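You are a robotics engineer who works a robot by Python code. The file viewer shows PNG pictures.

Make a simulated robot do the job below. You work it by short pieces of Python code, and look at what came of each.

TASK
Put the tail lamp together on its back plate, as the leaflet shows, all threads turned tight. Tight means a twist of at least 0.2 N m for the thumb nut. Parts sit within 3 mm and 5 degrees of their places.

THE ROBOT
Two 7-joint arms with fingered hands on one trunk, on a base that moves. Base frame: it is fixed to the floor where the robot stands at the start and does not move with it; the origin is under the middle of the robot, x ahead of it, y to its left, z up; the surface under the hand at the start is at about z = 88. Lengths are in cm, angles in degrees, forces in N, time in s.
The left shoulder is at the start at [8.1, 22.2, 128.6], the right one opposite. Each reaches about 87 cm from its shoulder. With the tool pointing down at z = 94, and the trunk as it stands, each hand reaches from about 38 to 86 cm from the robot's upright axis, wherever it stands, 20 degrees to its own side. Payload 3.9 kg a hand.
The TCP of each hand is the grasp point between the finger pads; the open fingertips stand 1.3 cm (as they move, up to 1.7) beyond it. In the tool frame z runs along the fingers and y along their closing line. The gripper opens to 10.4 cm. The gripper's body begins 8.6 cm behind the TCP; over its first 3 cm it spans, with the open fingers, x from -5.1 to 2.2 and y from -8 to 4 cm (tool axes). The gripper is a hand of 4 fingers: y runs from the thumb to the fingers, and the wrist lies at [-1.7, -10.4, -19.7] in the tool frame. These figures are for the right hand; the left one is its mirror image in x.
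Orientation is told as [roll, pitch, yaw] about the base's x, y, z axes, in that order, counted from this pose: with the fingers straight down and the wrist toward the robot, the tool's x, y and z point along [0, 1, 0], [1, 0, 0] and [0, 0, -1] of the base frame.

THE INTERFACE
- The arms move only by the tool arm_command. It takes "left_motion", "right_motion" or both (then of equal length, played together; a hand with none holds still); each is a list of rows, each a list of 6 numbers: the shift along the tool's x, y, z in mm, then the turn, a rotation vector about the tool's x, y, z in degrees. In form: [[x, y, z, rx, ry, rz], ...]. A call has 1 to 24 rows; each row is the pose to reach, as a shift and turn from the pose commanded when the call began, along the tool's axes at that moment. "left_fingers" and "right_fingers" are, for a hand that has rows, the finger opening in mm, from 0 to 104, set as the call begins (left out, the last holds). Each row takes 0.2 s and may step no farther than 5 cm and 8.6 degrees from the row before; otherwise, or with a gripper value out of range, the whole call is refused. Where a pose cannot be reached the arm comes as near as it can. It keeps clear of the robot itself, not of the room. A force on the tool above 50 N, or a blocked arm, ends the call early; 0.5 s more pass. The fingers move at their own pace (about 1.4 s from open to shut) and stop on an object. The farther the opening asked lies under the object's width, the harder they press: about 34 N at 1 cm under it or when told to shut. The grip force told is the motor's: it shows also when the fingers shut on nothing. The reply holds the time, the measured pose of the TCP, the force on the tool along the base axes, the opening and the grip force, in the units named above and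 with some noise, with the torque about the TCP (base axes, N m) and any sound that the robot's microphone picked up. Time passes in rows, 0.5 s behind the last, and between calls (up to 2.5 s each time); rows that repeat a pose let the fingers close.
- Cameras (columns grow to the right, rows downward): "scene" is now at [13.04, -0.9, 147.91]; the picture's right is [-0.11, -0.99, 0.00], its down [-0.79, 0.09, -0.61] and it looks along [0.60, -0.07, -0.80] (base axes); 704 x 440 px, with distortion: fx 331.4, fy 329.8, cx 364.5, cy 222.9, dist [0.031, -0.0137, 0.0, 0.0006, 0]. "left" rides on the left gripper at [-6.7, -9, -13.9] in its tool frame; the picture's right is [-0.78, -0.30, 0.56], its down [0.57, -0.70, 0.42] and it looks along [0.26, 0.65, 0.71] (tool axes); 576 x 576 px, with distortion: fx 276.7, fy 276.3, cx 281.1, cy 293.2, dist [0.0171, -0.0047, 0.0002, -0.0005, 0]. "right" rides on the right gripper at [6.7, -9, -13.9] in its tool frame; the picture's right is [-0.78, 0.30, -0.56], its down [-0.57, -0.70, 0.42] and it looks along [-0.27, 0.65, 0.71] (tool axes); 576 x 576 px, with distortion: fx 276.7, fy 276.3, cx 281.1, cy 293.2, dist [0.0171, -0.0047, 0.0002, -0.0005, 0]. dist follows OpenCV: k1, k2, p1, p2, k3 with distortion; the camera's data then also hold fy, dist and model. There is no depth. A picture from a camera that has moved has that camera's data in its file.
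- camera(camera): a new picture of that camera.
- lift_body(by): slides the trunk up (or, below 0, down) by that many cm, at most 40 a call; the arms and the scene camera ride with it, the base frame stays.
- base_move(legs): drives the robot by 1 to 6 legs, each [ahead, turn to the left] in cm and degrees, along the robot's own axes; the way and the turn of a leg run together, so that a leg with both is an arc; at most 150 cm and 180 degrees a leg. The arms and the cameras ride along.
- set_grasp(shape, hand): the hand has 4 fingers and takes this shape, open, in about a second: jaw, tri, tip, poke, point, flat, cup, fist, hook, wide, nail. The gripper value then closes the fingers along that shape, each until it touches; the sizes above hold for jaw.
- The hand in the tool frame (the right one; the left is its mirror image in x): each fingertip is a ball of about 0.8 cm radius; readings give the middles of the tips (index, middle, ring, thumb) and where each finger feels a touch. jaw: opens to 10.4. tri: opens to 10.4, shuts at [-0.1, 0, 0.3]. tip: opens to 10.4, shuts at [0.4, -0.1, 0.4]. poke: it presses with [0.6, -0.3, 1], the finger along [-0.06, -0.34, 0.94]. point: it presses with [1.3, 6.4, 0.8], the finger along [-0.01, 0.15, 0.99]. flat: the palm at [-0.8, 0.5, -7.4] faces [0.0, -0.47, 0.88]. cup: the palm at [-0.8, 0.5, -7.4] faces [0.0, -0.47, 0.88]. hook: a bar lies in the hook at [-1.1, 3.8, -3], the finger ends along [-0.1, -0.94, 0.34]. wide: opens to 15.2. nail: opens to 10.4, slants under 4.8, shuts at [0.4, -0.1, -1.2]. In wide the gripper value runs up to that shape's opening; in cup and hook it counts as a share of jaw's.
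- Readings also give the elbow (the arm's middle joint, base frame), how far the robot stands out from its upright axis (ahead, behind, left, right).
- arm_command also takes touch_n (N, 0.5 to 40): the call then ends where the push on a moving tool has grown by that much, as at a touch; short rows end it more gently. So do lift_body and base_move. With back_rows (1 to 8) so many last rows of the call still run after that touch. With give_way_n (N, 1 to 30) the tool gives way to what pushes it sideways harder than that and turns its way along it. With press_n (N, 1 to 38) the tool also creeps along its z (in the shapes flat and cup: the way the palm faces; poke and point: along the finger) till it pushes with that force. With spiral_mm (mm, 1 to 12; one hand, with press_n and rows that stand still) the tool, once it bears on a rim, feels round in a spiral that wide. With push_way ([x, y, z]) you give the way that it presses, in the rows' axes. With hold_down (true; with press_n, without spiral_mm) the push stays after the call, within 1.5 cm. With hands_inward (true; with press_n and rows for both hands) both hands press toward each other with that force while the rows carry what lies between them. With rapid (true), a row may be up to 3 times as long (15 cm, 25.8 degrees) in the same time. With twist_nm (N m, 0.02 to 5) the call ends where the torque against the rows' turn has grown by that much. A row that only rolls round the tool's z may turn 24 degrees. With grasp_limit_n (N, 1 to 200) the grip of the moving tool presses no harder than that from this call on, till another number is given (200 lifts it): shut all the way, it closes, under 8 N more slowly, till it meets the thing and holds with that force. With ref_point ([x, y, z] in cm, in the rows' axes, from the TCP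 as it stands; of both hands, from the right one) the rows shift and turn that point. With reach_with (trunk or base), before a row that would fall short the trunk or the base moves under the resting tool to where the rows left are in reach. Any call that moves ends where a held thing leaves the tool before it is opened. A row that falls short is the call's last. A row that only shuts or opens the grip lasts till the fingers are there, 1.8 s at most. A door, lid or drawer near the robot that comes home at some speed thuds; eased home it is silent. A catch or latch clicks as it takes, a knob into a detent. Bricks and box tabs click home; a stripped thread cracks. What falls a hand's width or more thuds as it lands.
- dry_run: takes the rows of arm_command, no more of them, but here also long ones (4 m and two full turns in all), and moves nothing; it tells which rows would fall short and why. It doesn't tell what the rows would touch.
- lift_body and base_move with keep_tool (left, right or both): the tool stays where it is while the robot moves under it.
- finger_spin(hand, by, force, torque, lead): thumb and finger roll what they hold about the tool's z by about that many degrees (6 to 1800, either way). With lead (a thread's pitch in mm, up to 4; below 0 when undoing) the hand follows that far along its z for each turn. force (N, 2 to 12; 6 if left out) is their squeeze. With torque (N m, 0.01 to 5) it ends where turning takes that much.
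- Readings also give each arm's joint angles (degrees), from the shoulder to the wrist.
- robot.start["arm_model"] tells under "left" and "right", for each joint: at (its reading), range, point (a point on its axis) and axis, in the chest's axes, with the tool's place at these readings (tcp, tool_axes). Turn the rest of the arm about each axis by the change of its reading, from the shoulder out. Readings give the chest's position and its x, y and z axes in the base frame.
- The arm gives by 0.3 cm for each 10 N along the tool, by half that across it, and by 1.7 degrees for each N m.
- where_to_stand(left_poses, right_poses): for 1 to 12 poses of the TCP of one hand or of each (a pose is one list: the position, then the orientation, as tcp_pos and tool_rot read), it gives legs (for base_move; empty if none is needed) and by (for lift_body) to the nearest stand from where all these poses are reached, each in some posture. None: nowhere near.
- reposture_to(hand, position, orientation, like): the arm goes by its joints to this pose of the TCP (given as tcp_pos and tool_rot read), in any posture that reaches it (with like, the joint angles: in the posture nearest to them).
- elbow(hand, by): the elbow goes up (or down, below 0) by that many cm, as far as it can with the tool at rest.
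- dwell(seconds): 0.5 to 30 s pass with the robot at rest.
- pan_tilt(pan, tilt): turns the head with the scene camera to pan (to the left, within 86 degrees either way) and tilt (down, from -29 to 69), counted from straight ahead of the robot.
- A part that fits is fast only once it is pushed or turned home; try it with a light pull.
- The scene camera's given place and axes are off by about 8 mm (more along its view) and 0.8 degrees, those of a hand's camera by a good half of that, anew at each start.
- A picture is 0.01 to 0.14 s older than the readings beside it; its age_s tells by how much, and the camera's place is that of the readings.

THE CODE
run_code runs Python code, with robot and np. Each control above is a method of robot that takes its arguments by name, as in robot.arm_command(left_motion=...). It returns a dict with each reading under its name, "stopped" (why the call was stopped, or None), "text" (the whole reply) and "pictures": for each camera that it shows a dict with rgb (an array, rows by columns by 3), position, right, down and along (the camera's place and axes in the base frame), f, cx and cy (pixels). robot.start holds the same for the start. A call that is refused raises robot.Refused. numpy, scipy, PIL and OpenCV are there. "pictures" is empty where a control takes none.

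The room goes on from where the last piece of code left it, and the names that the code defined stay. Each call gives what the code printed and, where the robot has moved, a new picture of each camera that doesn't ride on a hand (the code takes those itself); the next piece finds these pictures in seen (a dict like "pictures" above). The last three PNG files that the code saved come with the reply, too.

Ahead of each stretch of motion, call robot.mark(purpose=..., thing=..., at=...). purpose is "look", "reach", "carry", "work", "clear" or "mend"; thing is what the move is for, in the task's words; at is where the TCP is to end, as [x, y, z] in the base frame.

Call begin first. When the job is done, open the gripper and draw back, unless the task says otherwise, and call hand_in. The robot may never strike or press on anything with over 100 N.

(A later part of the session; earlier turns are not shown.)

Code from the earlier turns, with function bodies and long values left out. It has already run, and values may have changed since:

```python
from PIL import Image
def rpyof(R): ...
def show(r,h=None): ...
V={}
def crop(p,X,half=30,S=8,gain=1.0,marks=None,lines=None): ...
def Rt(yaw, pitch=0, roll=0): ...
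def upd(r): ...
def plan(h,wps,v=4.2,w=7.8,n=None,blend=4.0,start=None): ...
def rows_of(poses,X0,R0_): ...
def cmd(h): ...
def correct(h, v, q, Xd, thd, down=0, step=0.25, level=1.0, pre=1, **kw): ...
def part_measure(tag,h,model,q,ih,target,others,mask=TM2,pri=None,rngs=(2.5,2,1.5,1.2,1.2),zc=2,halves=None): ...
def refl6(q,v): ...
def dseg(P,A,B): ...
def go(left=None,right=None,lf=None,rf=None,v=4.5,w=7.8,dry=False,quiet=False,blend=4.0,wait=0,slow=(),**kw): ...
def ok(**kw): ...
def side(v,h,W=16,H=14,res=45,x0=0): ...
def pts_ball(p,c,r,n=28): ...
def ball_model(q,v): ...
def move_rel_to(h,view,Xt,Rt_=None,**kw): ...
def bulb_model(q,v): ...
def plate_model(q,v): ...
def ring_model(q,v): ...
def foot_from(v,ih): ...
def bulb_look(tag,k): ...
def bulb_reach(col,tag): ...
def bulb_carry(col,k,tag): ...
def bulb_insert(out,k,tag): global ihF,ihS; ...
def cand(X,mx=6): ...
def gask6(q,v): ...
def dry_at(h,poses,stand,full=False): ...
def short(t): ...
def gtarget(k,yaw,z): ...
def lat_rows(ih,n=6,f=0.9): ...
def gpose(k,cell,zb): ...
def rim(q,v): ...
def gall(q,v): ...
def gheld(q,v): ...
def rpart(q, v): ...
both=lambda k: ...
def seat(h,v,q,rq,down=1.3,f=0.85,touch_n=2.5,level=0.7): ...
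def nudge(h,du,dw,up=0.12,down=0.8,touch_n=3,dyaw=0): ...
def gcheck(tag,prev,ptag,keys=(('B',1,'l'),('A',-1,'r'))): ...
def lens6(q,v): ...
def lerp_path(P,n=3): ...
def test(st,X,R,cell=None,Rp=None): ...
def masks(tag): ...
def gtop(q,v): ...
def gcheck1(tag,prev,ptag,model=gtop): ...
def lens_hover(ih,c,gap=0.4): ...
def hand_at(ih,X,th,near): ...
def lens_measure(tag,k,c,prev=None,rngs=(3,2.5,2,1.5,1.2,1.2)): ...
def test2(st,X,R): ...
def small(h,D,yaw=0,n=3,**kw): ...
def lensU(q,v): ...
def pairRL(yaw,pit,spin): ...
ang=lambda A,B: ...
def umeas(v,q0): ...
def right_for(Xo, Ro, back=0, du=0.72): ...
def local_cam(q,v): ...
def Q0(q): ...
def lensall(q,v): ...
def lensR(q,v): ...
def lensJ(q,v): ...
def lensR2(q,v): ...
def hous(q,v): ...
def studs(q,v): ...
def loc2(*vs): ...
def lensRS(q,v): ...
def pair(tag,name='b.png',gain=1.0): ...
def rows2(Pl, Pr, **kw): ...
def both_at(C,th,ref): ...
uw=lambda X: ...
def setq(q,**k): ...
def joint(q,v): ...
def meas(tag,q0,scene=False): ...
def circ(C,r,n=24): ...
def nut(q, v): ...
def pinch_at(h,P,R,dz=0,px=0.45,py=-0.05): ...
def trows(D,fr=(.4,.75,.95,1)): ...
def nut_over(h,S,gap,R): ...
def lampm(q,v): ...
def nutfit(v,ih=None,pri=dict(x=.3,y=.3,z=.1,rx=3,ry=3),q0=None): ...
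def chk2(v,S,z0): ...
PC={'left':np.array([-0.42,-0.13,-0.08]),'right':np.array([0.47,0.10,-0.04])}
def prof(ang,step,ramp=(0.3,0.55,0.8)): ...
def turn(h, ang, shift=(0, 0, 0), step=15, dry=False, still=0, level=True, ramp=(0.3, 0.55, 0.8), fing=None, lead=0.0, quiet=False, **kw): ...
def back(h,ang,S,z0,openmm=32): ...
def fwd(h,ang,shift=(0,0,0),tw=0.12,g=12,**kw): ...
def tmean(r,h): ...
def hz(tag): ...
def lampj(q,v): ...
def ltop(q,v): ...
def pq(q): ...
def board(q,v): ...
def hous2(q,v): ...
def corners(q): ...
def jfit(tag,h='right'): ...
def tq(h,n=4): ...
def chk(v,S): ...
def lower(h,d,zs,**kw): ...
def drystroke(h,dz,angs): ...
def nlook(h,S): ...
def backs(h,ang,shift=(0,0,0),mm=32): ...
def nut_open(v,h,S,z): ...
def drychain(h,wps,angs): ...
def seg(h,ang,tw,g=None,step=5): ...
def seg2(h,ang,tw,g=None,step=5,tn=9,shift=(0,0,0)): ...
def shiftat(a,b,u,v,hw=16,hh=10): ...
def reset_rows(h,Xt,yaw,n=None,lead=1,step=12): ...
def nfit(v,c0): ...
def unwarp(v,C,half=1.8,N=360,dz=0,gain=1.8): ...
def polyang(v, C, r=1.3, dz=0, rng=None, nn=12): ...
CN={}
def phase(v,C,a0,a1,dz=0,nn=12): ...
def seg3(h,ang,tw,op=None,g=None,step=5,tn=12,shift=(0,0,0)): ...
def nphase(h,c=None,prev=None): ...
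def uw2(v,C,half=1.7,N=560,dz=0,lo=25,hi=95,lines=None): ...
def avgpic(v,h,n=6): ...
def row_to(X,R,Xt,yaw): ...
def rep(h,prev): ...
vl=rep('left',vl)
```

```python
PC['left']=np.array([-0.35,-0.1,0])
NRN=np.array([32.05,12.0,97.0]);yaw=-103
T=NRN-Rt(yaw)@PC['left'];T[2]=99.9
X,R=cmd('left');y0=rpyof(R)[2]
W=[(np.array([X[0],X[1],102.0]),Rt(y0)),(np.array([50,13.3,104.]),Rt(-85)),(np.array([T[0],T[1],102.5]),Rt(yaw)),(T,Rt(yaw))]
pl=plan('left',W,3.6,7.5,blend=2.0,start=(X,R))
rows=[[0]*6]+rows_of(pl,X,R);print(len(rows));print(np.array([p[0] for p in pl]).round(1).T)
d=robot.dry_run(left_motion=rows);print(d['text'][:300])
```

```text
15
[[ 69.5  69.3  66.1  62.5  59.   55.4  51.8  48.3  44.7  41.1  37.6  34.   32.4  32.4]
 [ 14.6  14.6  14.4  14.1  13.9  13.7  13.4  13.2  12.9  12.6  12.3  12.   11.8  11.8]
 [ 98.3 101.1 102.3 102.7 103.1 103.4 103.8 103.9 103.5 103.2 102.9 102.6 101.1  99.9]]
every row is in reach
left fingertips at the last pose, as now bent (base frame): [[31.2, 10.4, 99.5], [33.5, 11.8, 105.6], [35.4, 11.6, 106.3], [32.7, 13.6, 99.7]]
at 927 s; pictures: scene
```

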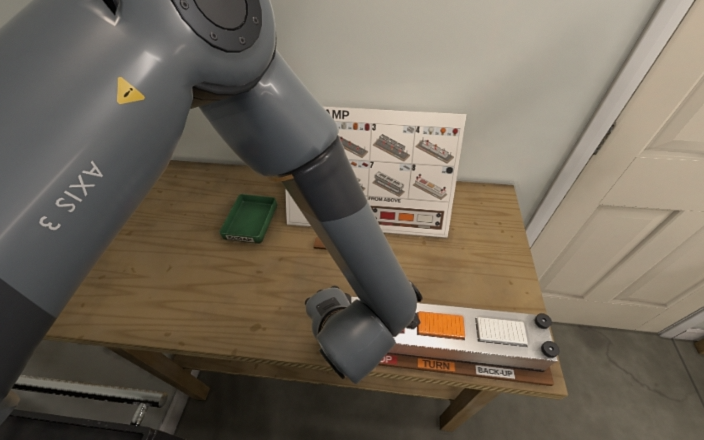

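```python
robot.mark(purpose='reach',thing='thumb nut (right near)',at=[float(T[0]),float(T[1]),96.9])
r=upd(robot.arm_command(left_motion=rows,left_fingers=34));show(r);print(r['left_fingertips'],r['left_elbow'])
vl=nphase('left',c=(-.35,-.1,2.9))
def hov(vl):
    im=Image.new('RGB',(1600,800));im.paste(Image.fromarray(np.asarray(V[vl]['rgb'],np.uint8)).resize((800,800)),(0,0));im.paste(crop(V[vl],CN[vl],50,8,1.6,marks=[CN[vl]+[1.3*np.cos(a),1.3*np.sin(a),0] for a in np.linspace(0,6.28,24)]),(800,0));im.save('b.png')
hov(vl)
```

```text
{'clock': 932.3, 'stopped': None, 'robot x, y, heading': [58.31, 52.64, -85.8], 'chest position': [58.35, 52.56, 137.19]}
left pos [ 32.41  11.83 100.08] rot [   0.1    0.1 -103. ] F [-0.6  0.5  0.1] T [ 0.    0.01 -0.01] gap 3.56 grip 0.0 q [  83.7   -9.9  -86.9   67.5 -136.9   71.1  -92. ]
right pos [ 13.92  23.96 111.86] rot [-0.2  0.  10.2] F [-0.6 -0.4  1.4] T [-0.02 -0.02  0.01] gap 3.1 grip 0.1 q [  7.7 136.2 -69.4 110.9 -10.4  66.2  26.6]
  > left joints allow a turn about the tool's z of: [50.0, -10.0]
  > stops so far: 2, the hardest at 60 N
[[-0.91, 2.4, 0.35], [1.06, -0.29, -4.58], [3.02, -0.69, -5.52], [0.01, -2.56, 0.27]] [68.24, 20.13, 132.2]
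lp185 nut [32.12 12.08 97.02] in hand [-0.23 -0.09  2.93] cam az 115 phase bottom (np.float64(14.3), np.float64(0.042), np.float64(0.028)) top (np.float64(14.5), np.float64(0.026), np.float64(0.006))
at 932 s; pictures: scene, b.png
```

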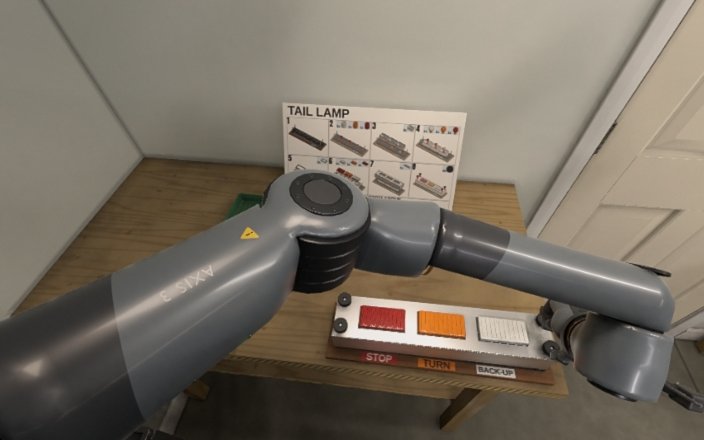

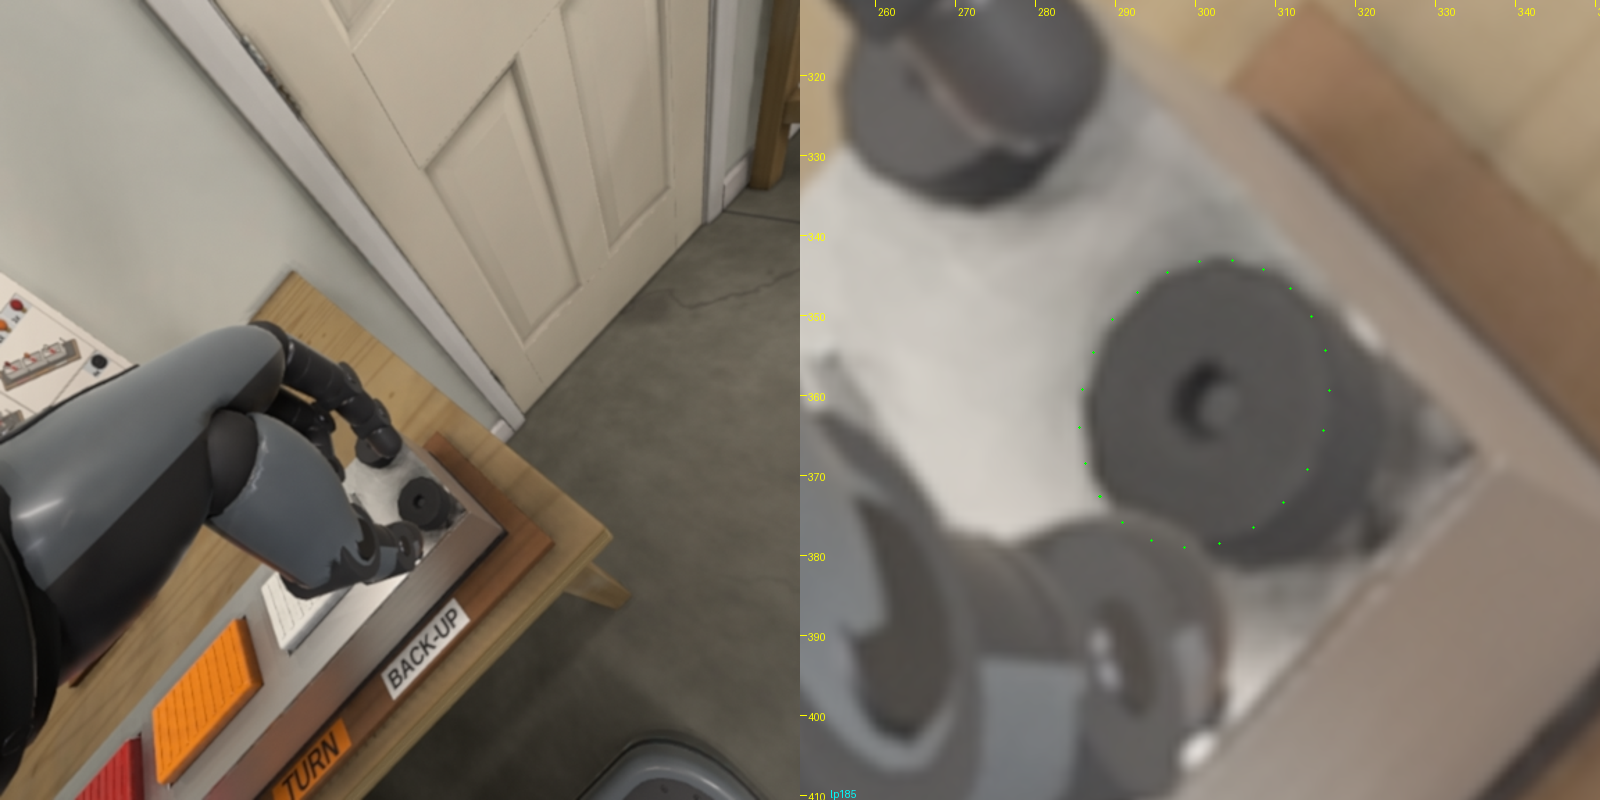

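```python
r=upd(robot.arm_command(left_motion=trows([0.11,0,3.0],fr=(.15,.4,.65,.85,.96,1)),touch_n=4));show(r,'left');print(r['left_fingertips'])
vl=rep('left',vl)
```

```text
{'clock': 934.0, 'stopped': None, 'robot x, y, heading': [58.31, 52.64, -85.8], 'chest position': [58.31, 52.58, 137.22]}
left pos [32.52 11.85 96.96] rot [   0.     0.1 -103. ] F [0.3 0.5 0. ] T [ 0.   -0.03  0.03] gap 3.56 grip 0.0 q [  77.7  -11.3  -87.1   64.7 -142.5   69.9  -93.2]
  > left joints allow a turn about the tool's z of: [50.0, 0.0]
  > stops so far: 2, the hardest at 60 N
[[-0.91, 2.4, 0.35], [1.06, -0.29, -4.58], [3.02, -0.69, -5.52], [0.01, -2.56, 0.27]]
lp186 nut [32.17 11.92 97.08] in hand [-0.36 -0.04 -0.05] cam az 114 phase bottom (np.float64(12.1), np.float64(0.066), np.float64(0.027)) top (np.float64(14.5), np.float64(0.055), np.float64(0.009))
at 934 s; pictures: scene, b.png
```

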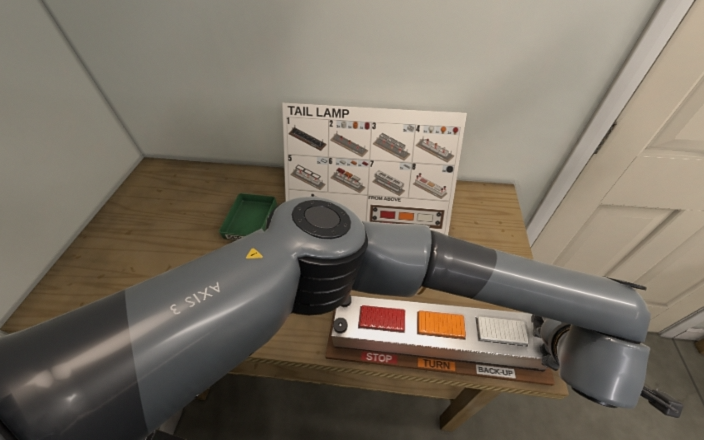

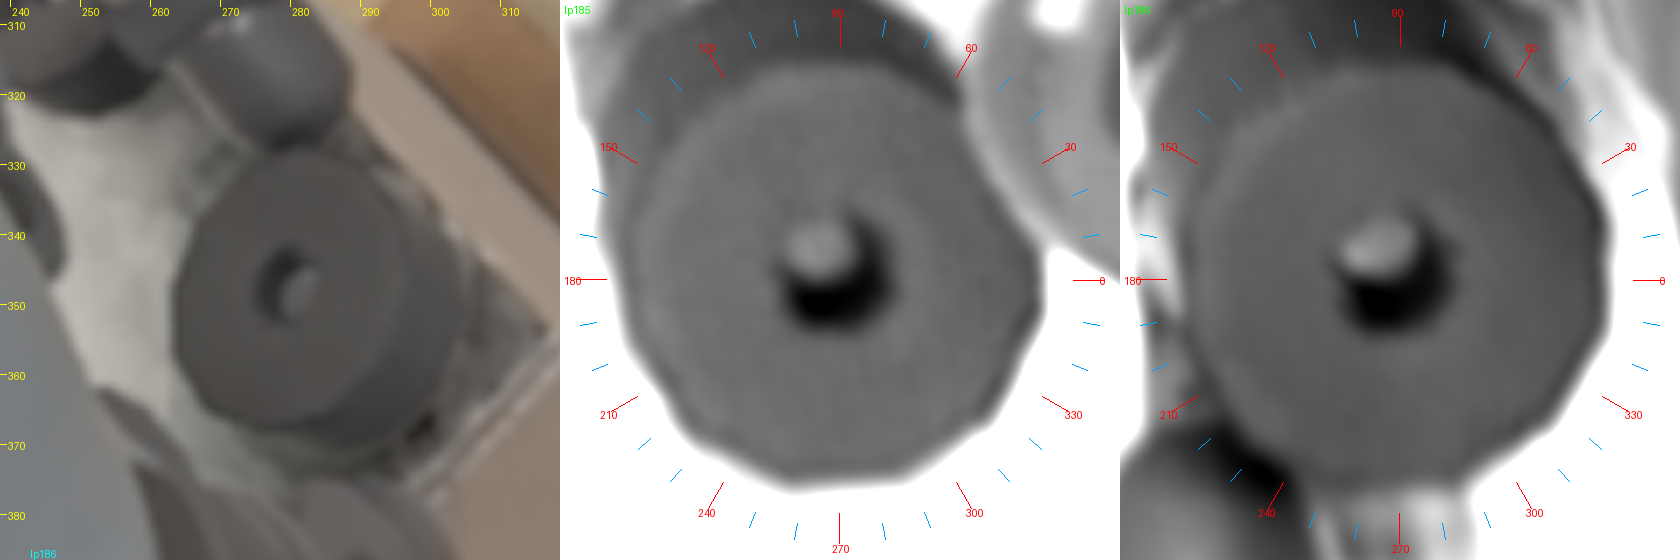

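```python
robot.mark(purpose='work',thing='thumb nut (right near): tighten',at=[32.5,11.85,96.92])
PC['left']=np.array([-0.34,-0.06,0])
r=seg3('left',27,0.45,op=12,g=25,step=5)
vl=rep('left',vl)
```

```text
None | pos [32.41 11.64 96.91] yaw -129.5 F(tool) [ 0.8  1.  -1.1] T [0.0, 0.01, 0.4] grip 24.8 gap 2.12 tips [[-0.77, 1.67, 0.44], [1.09, -0.15, -5.87], [2.97, -0.44, -6.37], [-0.18, -1.81, 0.19]] touch [[-0.8, 1.21, 0.38], None, None, [-0.2, -1.32, 0.17]] ["left joints allow a turn about the tool's z of: [30.0, -30.0]"]
lp187 nut [32.17 11.89 96.91] in hand [-0.33 -0.02 -0.04] cam az 88 phase bottom (np.float64(17.7), np.float64(0.015), np.float64(0.009)) top (np.float64(18.9), np.float64(0.041), np.float64(0.015))
at 937 s; pictures: scene, b.png
```

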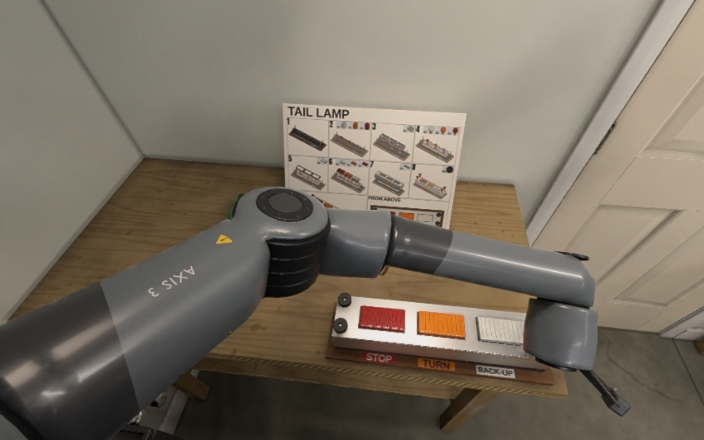

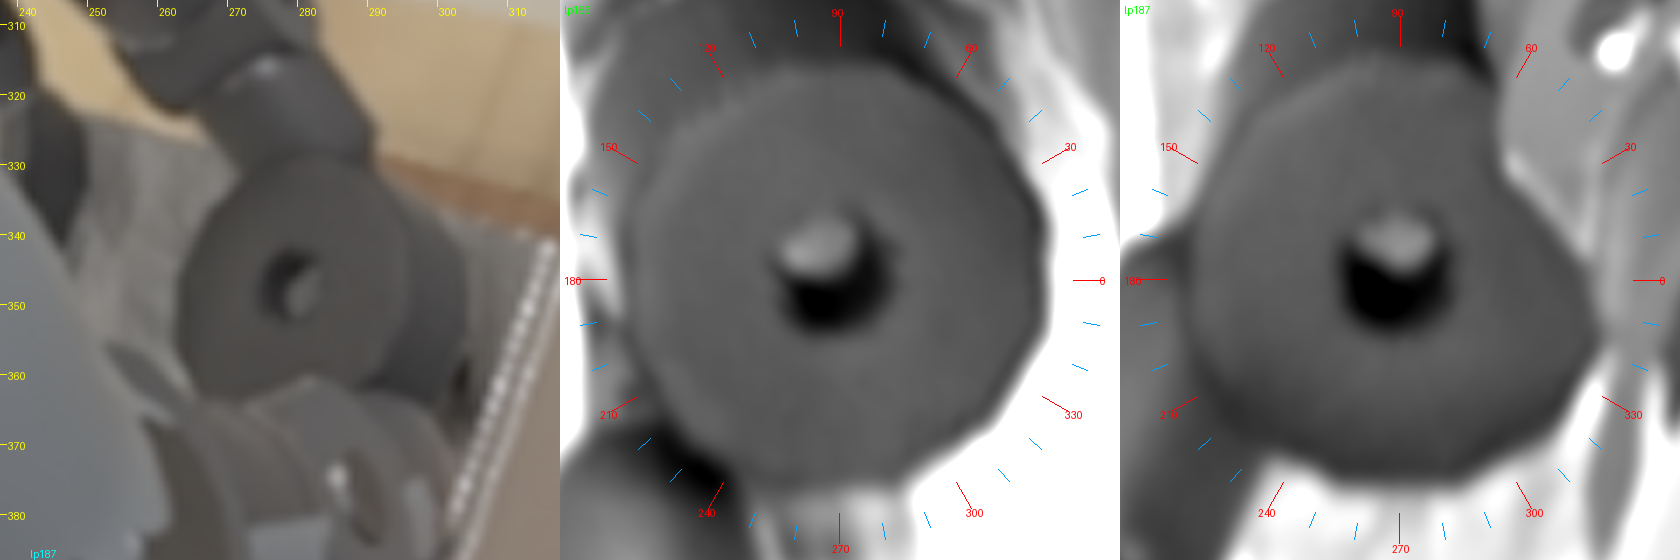

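```python
r=seg3('left',12,0.08,step=4)
vl=rep('left',vl)
```

```text
None | pos [32.36 11.66 96.89] yaw -141.4 F(tool) [-1.5  0.4 -0.8] T [-0.04, 0.04, 0.45] grip 25.3 gap 2.15 tips [[-0.81, 1.66, 0.48], [1.09, -0.15, -5.87], [2.97, -0.44, -6.37], [-0.03, -1.85, 0.14]] touch [[-0.81, 1.28, 0.37], None, None, [-0.06, -1.19, 0.18]] ["left joints allow a turn about the tool's z of: [10.0, -40.0]"]
lp188 nut [32.1  11.94 96.99] in hand [-0.36  0.01 -0.13] cam az 76 phase bottom (np.float64(0.3), np.float64(0.019), np.float64(0.009)) top (np.float64(7.7), np.float64(0.037), np.float64(0.029))
at 939 s; pictures: scene, b.png
```

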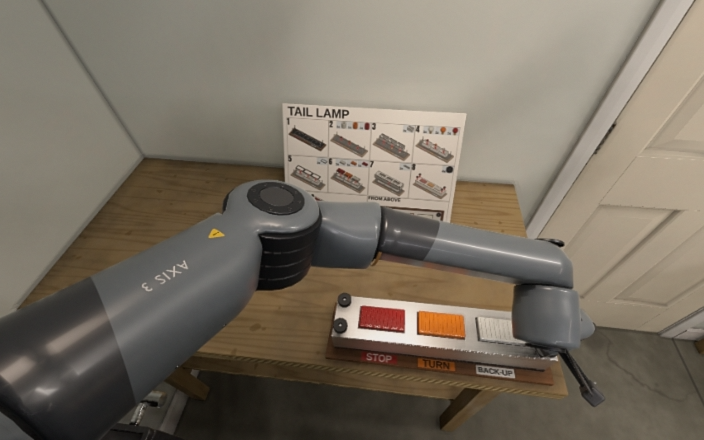

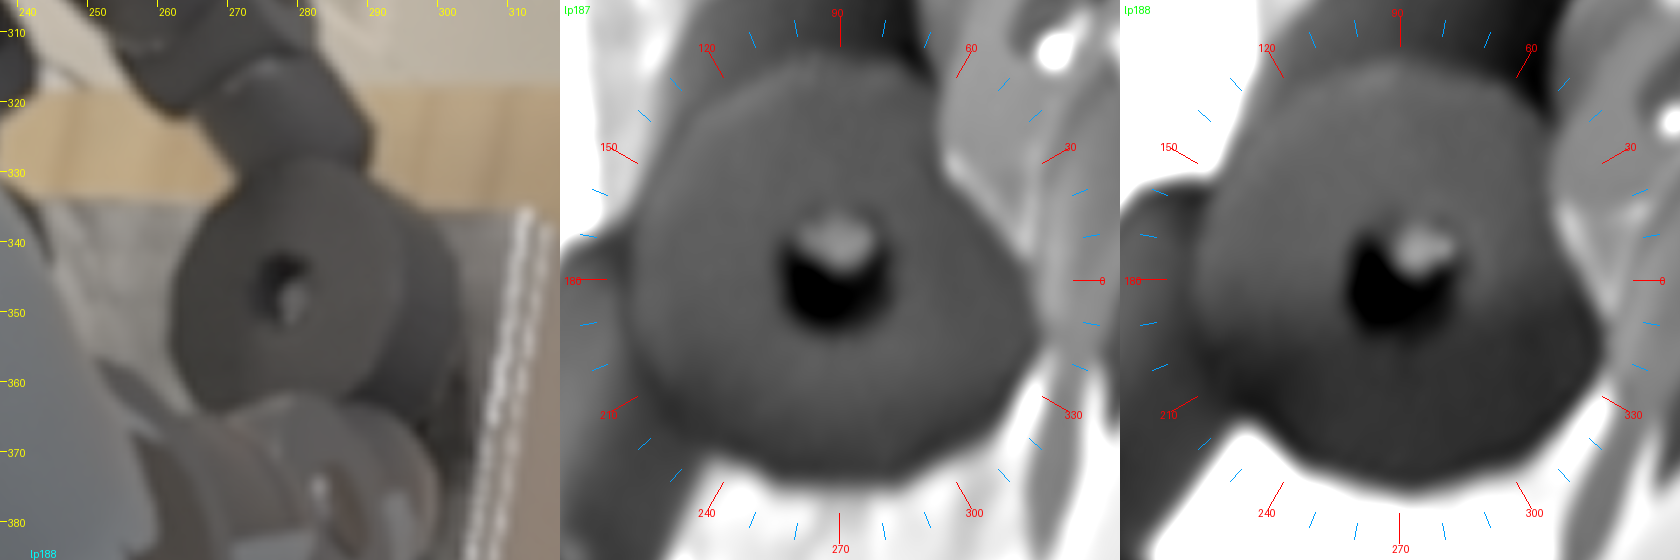

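```python
NRF=np.array([32.14+0.34,11.92-5.21,97.0]);yaw=-101
T=NRF-Rt(yaw)@PC['left'];T[2]=99.7
X,R=cmd('left');y0=rpyof(R)[2]
W=[(np.array([X[0],X[1],99.9]),Rt(y0+8)),(np.array([T[0],T[1],100.0]),Rt(yaw-2)),(T,Rt(yaw))]
pl=plan('left',W,1.8,7.5,blend=0.8,start=(X,R))
rows=[[0]*6]+rows_of(pl,X,R);print(len(rows));print(np.array([np.r_[p[0],rpyof(p[1])[2]] for p in pl]).round(1).T)
ext=[row_to(X,R,[T[0],T[1],96.9],y) for y in (yaw,-120,-135,-143)]
d=robot.dry_run(left_motion=rows+ext);print(d['text'][:300])
if 'every row is in reach' in d['text']:
    robot.mark(purpose='reach',thing='thumb nut (right far)',at=[float(T[0]),float(T[1]),96.9])
    r=upd(robot.arm_command(left_motion=rows,left_fingers=33));show(r,'left');print(r['left_fingertips'])
    vl=nphase('left',c=(-.35,-.1,2.7));hov(vl)
```

```text
9
[[  32.3   32.3   32.4   32.5   32.6   32.7   32.8   32.8]
 [  11.6   11.6   10.9    9.8    8.6    7.4    6.7    6.6]
 [  97.6   99.    99.9   99.9  100.   100.    99.9   99.7]
 [-140.2 -136.5 -129.7 -122.6 -115.4 -108.2 -103.4 -101. ]]
every row is in reach
left fingertips at the last pose, as now bent (base frame): [[31.0, 6.2, 96.5], [33.6, 5.8, 102.7], [35.0, 4.5, 103.3], [34.2, 7.7, 96.7]]
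{'clock': 941.6, 'stopped': None, 'robot x, y, heading': [58.31, 52.64, -85.8], 'chest position': [58.35, 52.51, 137.36]}
left pos [32.71  6.68 99.61] rot [   0.     0.2 -101.3] F [-0.4 -0.4 -0.6] T [0.   0.02 0.  ] gap 3.21 grip 0.1 q [  78.7   -9.9  -81.6   58.9 -140.8   68.5 -100.8]
  > left joints allow a turn about the tool's z of: [50.0, -10.0]
  > stops so far: 2, the hardest at 60 N
[[-0.92, 2.28, 0.44], [1.19, -0.45, -4.63], [3.01, -0.73, -5.36], [0.04, -2.49, 0.21]]
lp189 nut [32.51  6.63 97.05] in hand [-0.31 -0.08  2.69] cam az 117 phase bottom (np.float64(19.3), np.float64(0.014), np.float64(0.01)) top (np.float64(19.3), np.float64(0.022), np.float64(0.016))
at 942 s; pictures: scene, b.png
```

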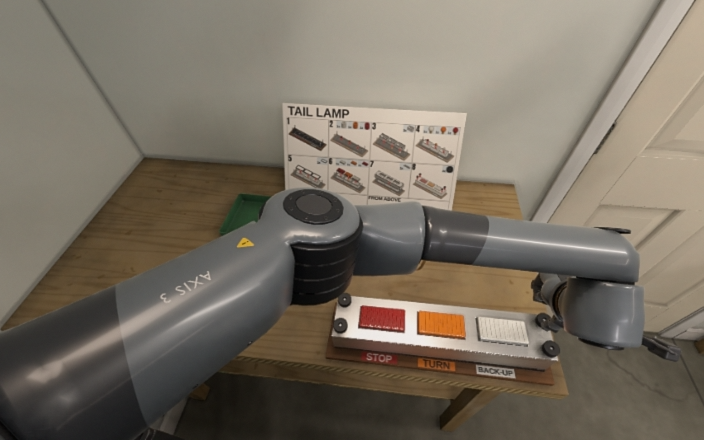

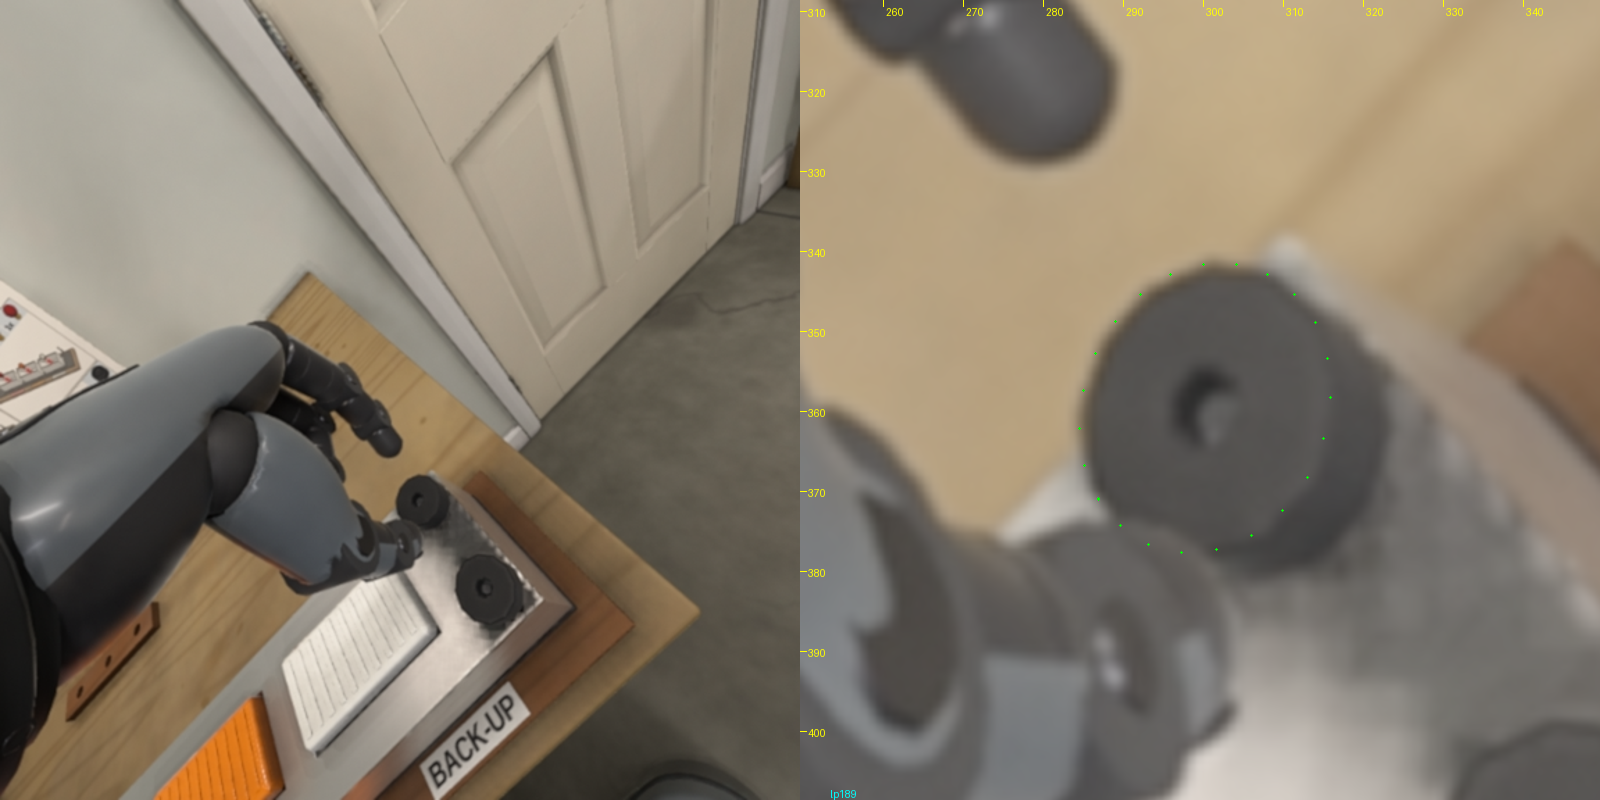

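```python
r=upd(robot.arm_command(left_motion=trows([0.02,0,2.76],fr=(.15,.4,.65,.85,.96,1)),touch_n=4));show(r,'left');print(r['left_fingertips'])
vl=rep('left',vl)
```

```text
{'clock': 943.3, 'stopped': None, 'robot x, y, heading': [58.31, 52.64, -85.8], 'chest position': [58.34, 52.51, 137.36]}
left pos [32.89  6.55 97.04] rot [   0.1    0.  -100.8] F [ 0.2 -0.2 -0.3] T [-0.01  0.03 -0.01] gap 3.21 grip 0.0 q [  76.7  -12.2  -83.7   54.8 -142.2   65.9 -100.1]
  > left joints allow a turn about the tool's z of: [50.0, 0.0]
  > stops so far: 2, the hardest at 60 N
[[-0.92, 2.28, 0.44], [1.19, -0.45, -4.63], [3.01, -0.73, -5.36], [0.04, -2.49, 0.21]]
lp190 nut [32.44  6.87 97.11] in hand [-0.38 -0.14  0.03] cam az 117 phase bottom (np.float64(20.7), np.float64(0.015), np.float64(0.011)) top (np.float64(17.8), np.float64(0.028), np.float64(0.007))
at 943 s; pictures: scene, b.png
```

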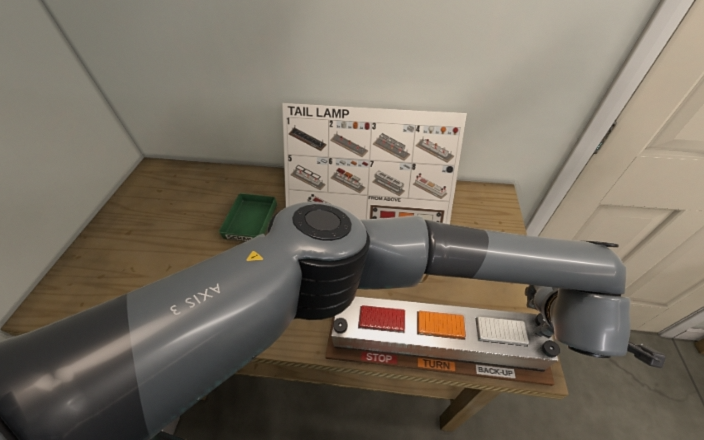

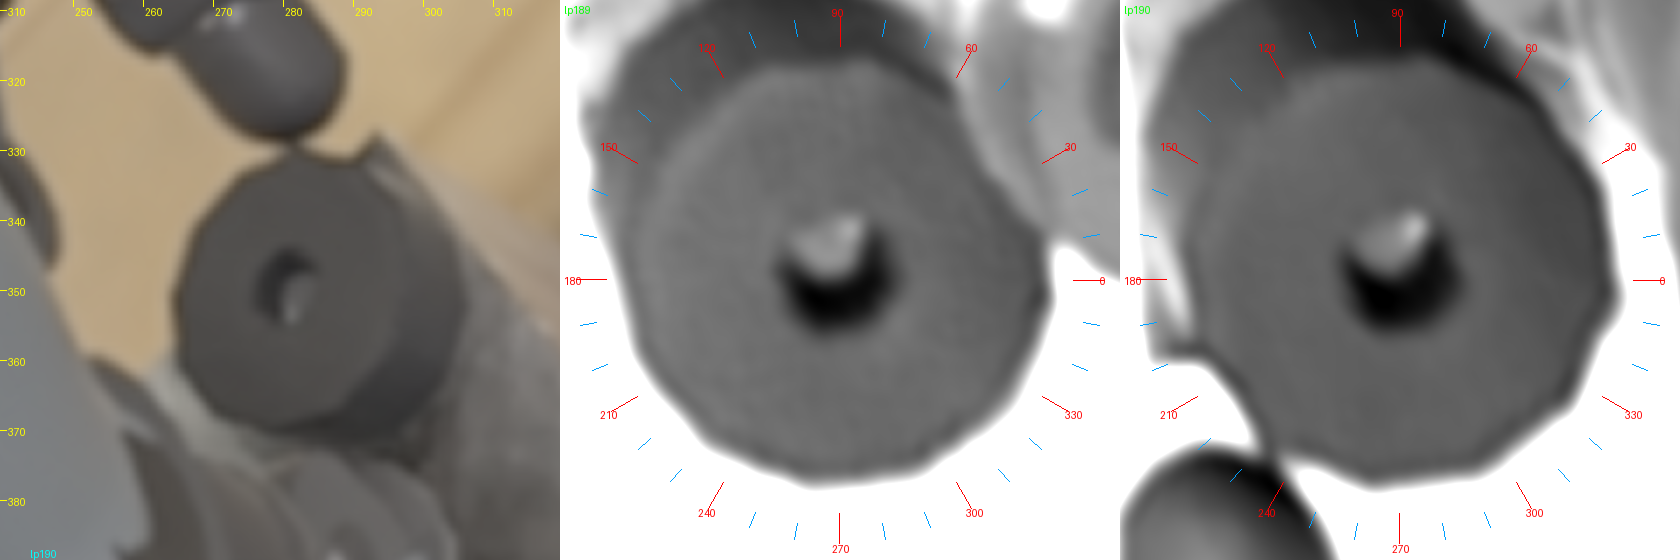

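```python
robot.mark(purpose='work',thing='thumb nut (right far): tighten',at=[32.85,6.6,96.92])
PC['left']=np.array([-0.36,-0.1,0])
r=seg3('left',27,0.45,op=12,g=25,step=5,shift=(0,0,0.04))
vl=rep('left',vl)
```

```text
None | pos [32.8   6.4  97.07] yaw -127.2 F(tool) [ 1.6  0.3 -2.7] T [-0.02, 0.03, 0.42] grip 18.9 gap 1.77 tips [[-0.73, 1.56, 0.43], [1.07, -0.3, -5.67], [3.03, -0.5, -6.42], [-0.23, -1.92, 0.22]] touch [[-0.9, 1.25, 0.3], None, None, [-0.06, -1.35, 0.32]] ["left joints allow a turn about the tool's z of: [20.0, -30.0]"]
lp191 nut [32.63  6.82 97.01] in hand [-0.4  -0.1  -0.03] cam az 90 phase bottom (np.float64(22.1), np.float64(0.023), np.float64(0.012)) top (np.float64(25.6), np.float64(0.026), np.float64(0.01))
at 947 s; pictures: scene, b.png
```

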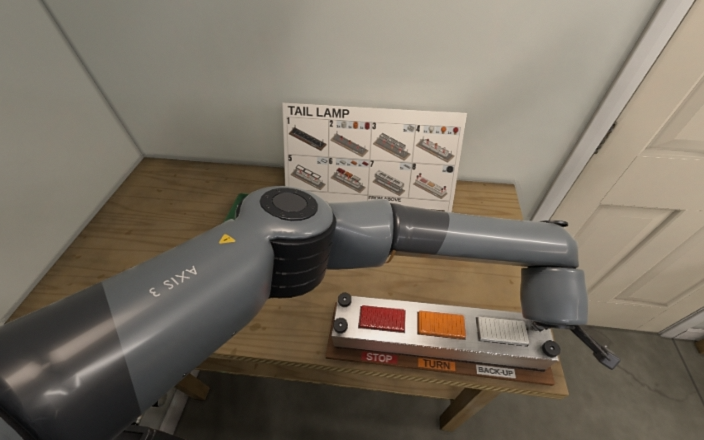

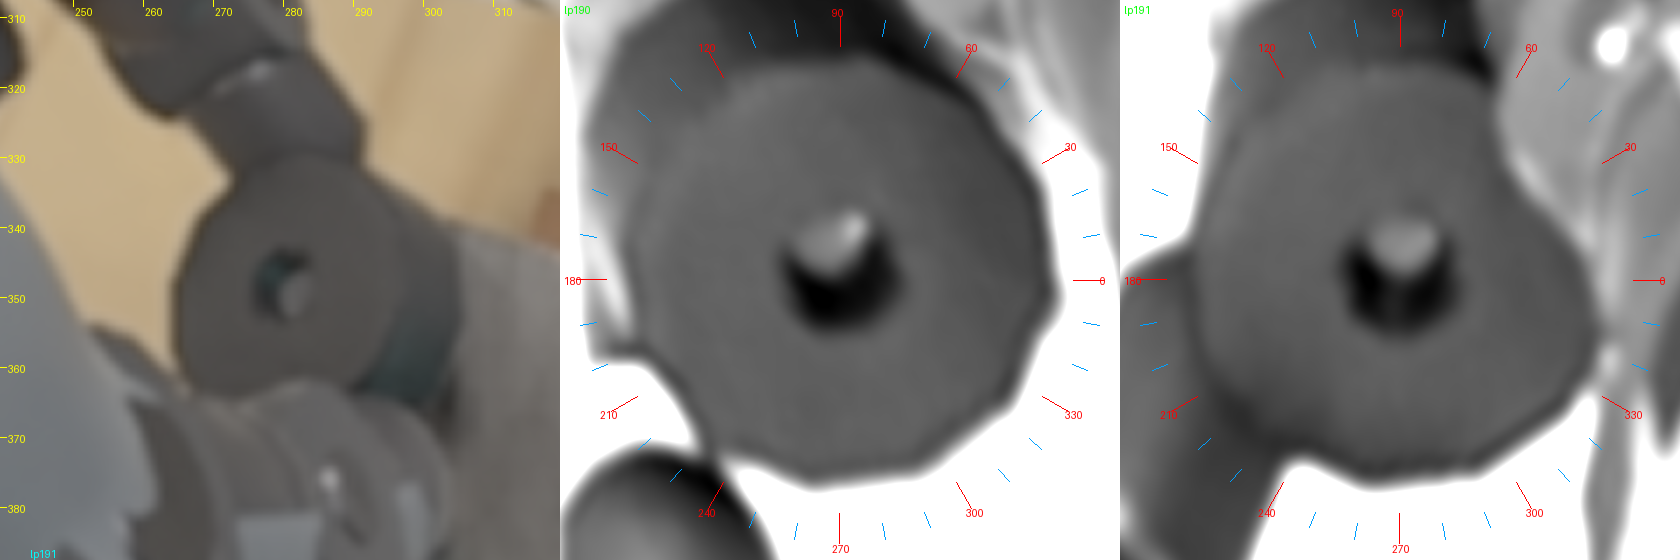

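```python
NLF=np.array([69.42,9.19,97.0]);yaw=-48
T=NLF-Rt(yaw)@PC['left'];T[2]=99.8
X,R=cmd('left');y0=rpyof(R)[2]
W=[(np.array([X[0],X[1],101.6]),Rt(y0+3)),(np.array([51,8.3,103.5]),Rt(-92)),(np.array([T[0],T[1],102.2]),Rt(yaw)),(T,Rt(yaw))]
pl=plan('left',W,3.6,7.5,blend=2.0,start=(X,R))
rows=[[0]*6]+rows_of(pl,X,R);print(len(rows));print(np.array([np.r_[p[0],rpyof(p[1])[2]] for p in pl]).round(1).T)
ext=[row_to(X,R,[T[0],T[1],96.9],y) for y in (yaw,-70,-85,-98)]
d=robot.dry_run(left_motion=rows+ext);print(d['text'][:300])
if 'every row is in reach' in d['text']:
    robot.mark(purpose='reach',thing='thumb nut (left far)',at=[float(T[0]),float(T[1]),96.9])
    r=upd(robot.arm_command(left_motion=rows,left_fingers=32));show(r,'left');print(r['left_fingertips'])
    vl=nphase('left',c=(-.35,-.1,2.8));hov(vl)
```

```text
16
[[  32.7   33.    36.2   39.5   42.9   46.3   49.7   53.    56.    59.    62.1   65.1   68.1   69.7   69.8]
 [   6.5    6.5    6.8    7.1    7.5    7.8    8.2    8.4    8.6    8.8    8.9    9.1    9.3    9.4    9.4]
 [  98.3  100.9  102.   102.3  102.7  103.   103.4  103.4  103.2  102.9  102.7  102.5  102.3  100.9   99.8]
 [-127.1 -124.9 -118.8 -112.7 -106.6 -100.5  -94.4  -87.4  -80.3  -73.2  -66.1  -59.   -51.8  -48.2  -48. ]]
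every row is in reach
left fingertips at the last pose, as now bent (base frame): [[68.7, 7.9, 96.5], [70.9, 9.5, 102.6], [72.8, 9.3, 103.3], [69.8, 11.3, 96.6]]
{'clock': 952.0, 'stopped': None, 'robot x, y, heading': [58.31, 52.64, -85.8], 'chest position': [58.35, 52.47, 137.19]}
left pos [69.75  9.3  99.87] rot [  0.   -0.1 -48.1] F [ 0.8 -0.3 -0.2] T [-0.02  0.01 -0.02] gap 2.94 grip 0.1 q [  66.6   44.4  -83.8  113.6 -140.4   97.1  -56.5]
  > left joints allow a turn about the tool's z of: [90.0, -290.0]
  > stops so far: 2, the hardest at 60 N
[[-0.97, 2.32, 0.51], [1.09, -0.32, -4.6], [3.02, -0.7, -5.4], [0.04, -2.52, 0.31]]
lp192 nut [69.44  9.26 97.09] in hand [-0.22  0.02  2.84] cam az 169 phase bottom (np.float64(26.1), np.float64(0.019), np.float64(0.005)) top (np.float64(16.3), np.float64(0.043), np.float64(0.015))
at 952 s; pictures: scene, b.png
```

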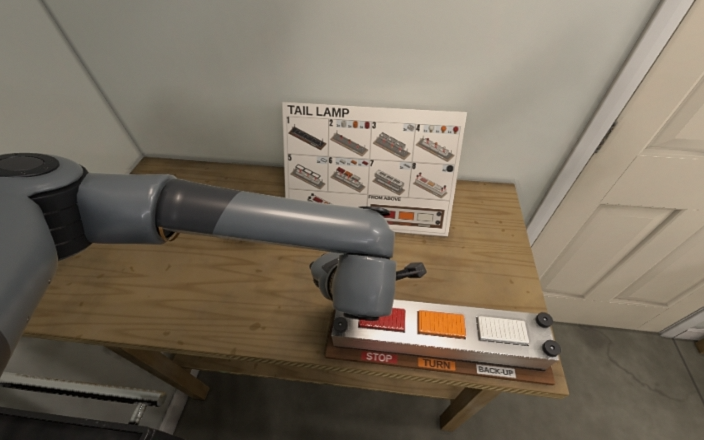

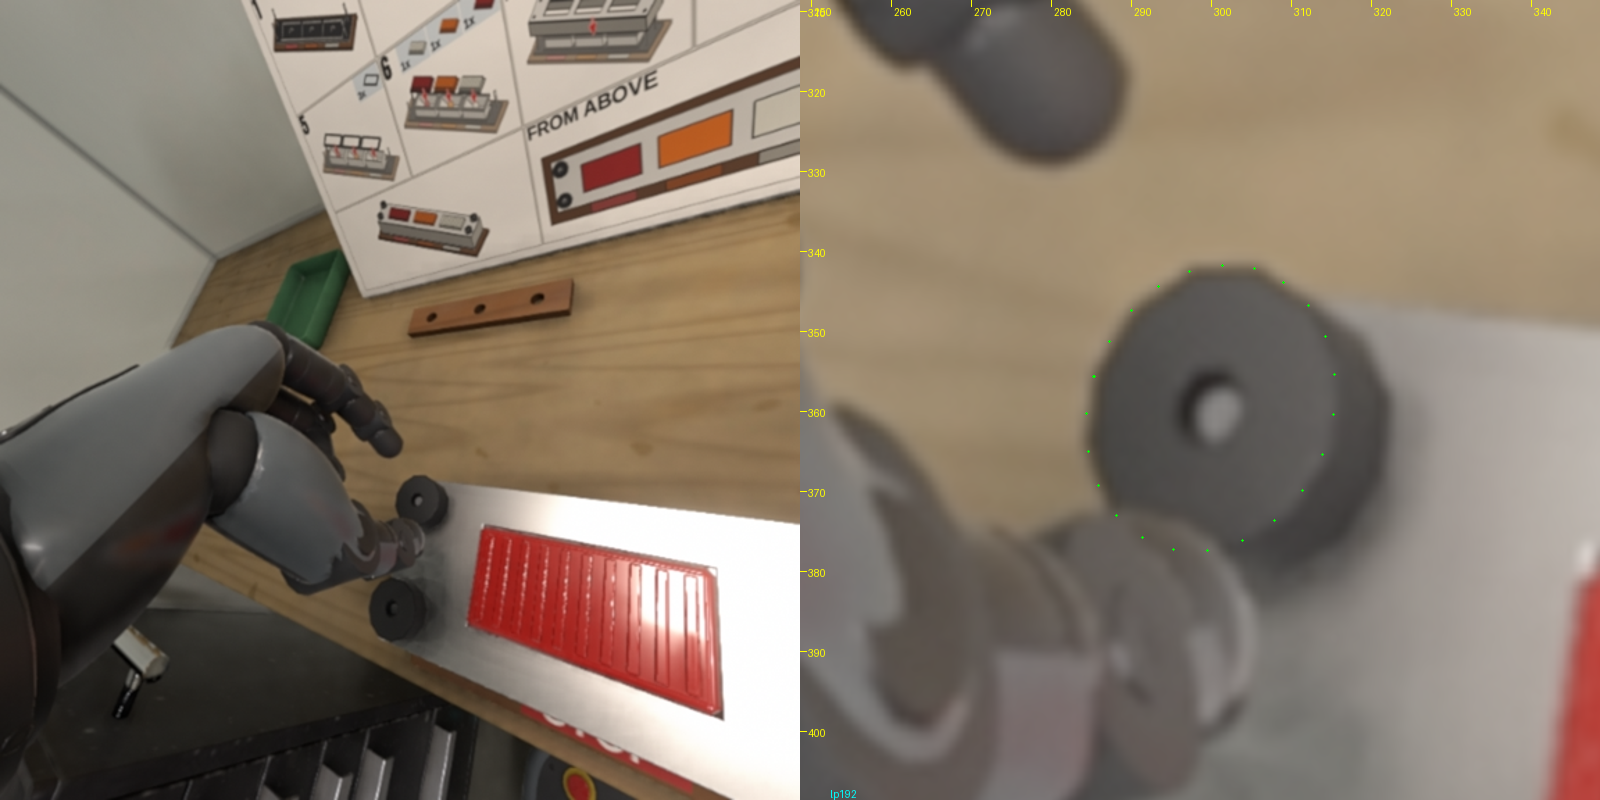

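```python
r=upd(robot.arm_command(left_motion=trows([0.11,0.08,2.9],fr=(.15,.4,.65,.85,.96,1)),touch_n=4));show(r,'left');print(r['left_fingertips'])
vl=rep('left',vl)
```

```text
{'clock': 953.6, 'stopped': None, 'robot x, y, heading': [58.31, 52.64, -85.8], 'chest position': [58.36, 52.47, 137.19]}
left pos [69.9   9.4  96.97] rot [  0.   -0.1 -48.1] F [ 0.  -0.4 -0.7] T [-0.01  0.   -0.01] gap 2.94 grip 0.0 q [  64.6   42.7  -86.1  110.7 -143.3   94.8  -55.6]
  > left joints allow a turn about the tool's z of: [180.0, -290.0]
  > stops so far: 2, the hardest at 60 N
[[-0.97, 2.32, 0.51], [1.09, -0.32, -4.6], [3.02, -0.7, -5.4], [0.04, -2.52, 0.31]]
lp193 nut [69.44  9.25 97.04] in hand [-0.35 -0.05 -0.02] cam az 169 phase bottom (np.float64(29.3), np.float64(0.009), np.float64(0.017)) top (np.float64(18.8), np.float64(0.046), np.float64(0.015))
at 954 s; pictures: scene, b.png
```

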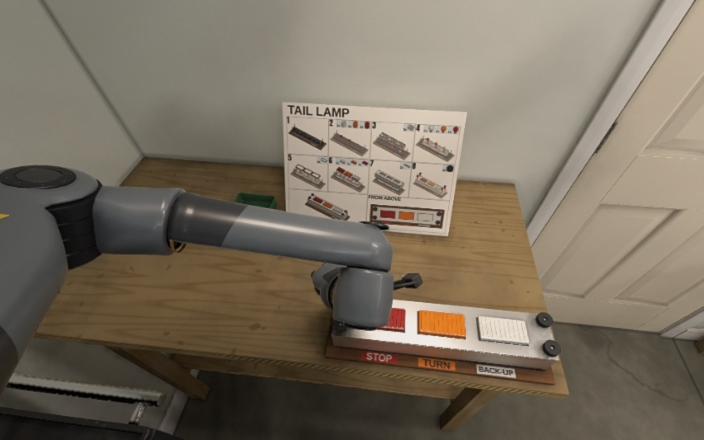

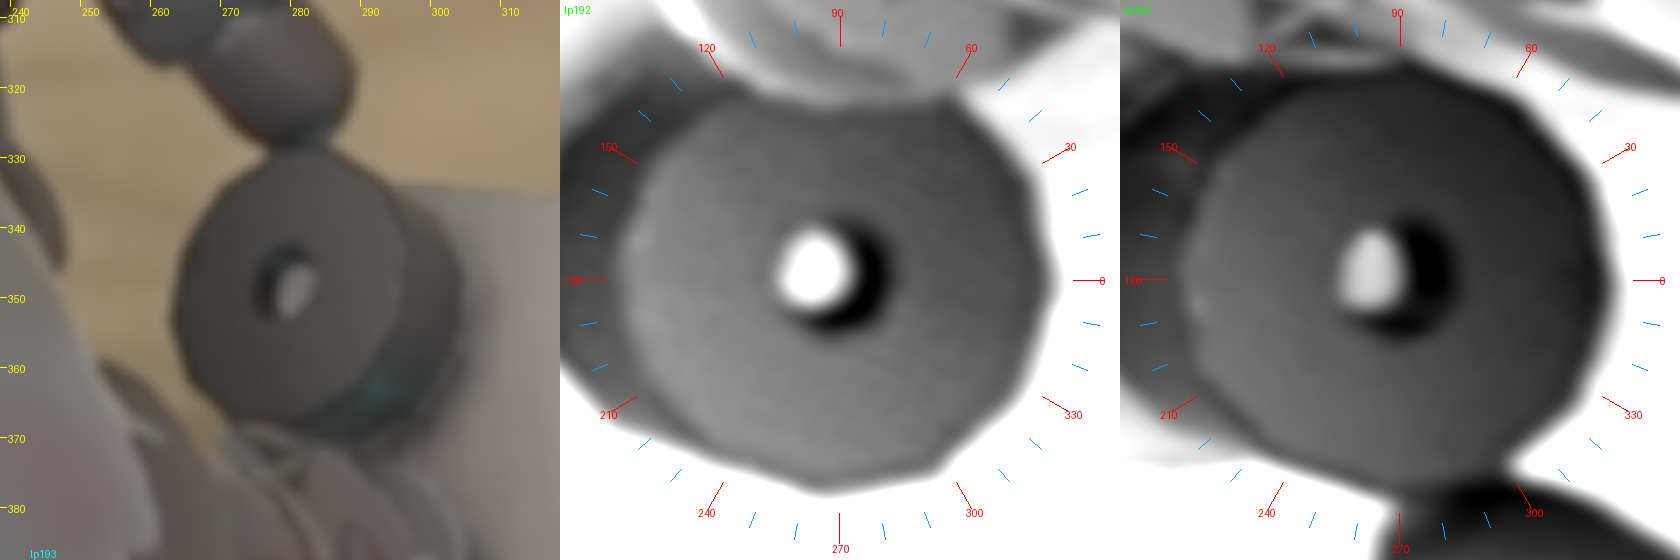

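```python
robot.mark(purpose='work',thing='thumb nut (left far): tighten',at=[69.85,9.4,96.92])
PC['left']=np.array([-0.35,-0.06,0])
r=seg3('left',28,0.45,op=12,g=25,step=5,shift=(0,0,0.03))
vl=rep('left',vl)
```

```text
None | pos [69.93  9.1  96.87] yaw -75.4 F(tool) [ 1.2  3.  -0.7] T [-0.04, 0.01, 0.37] grip 18.5 gap 1.75 tips [[-0.88, 1.62, 0.53], [1.09, -0.25, -5.76], [2.97, -0.41, -6.35], [-0.25, -2.01, 0.29]] touch [[-0.8, 1.15, 0.52], None, None, [-0.18, -1.43, 0.31]] ["left joints allow a turn about the tool's z of: [150.0, -320.0]"]
lp194 nut [69.54  9.11 97.01] in hand [-0.33 -0.16 -0.01] cam az 142 phase bottom (np.float64(21.9), np.float64(0.014), np.float64(0.017)) top (np.float64(20.1), np.float64(0.027), np.float64(0.008))
at 957 s; pictures: scene, b.png
```

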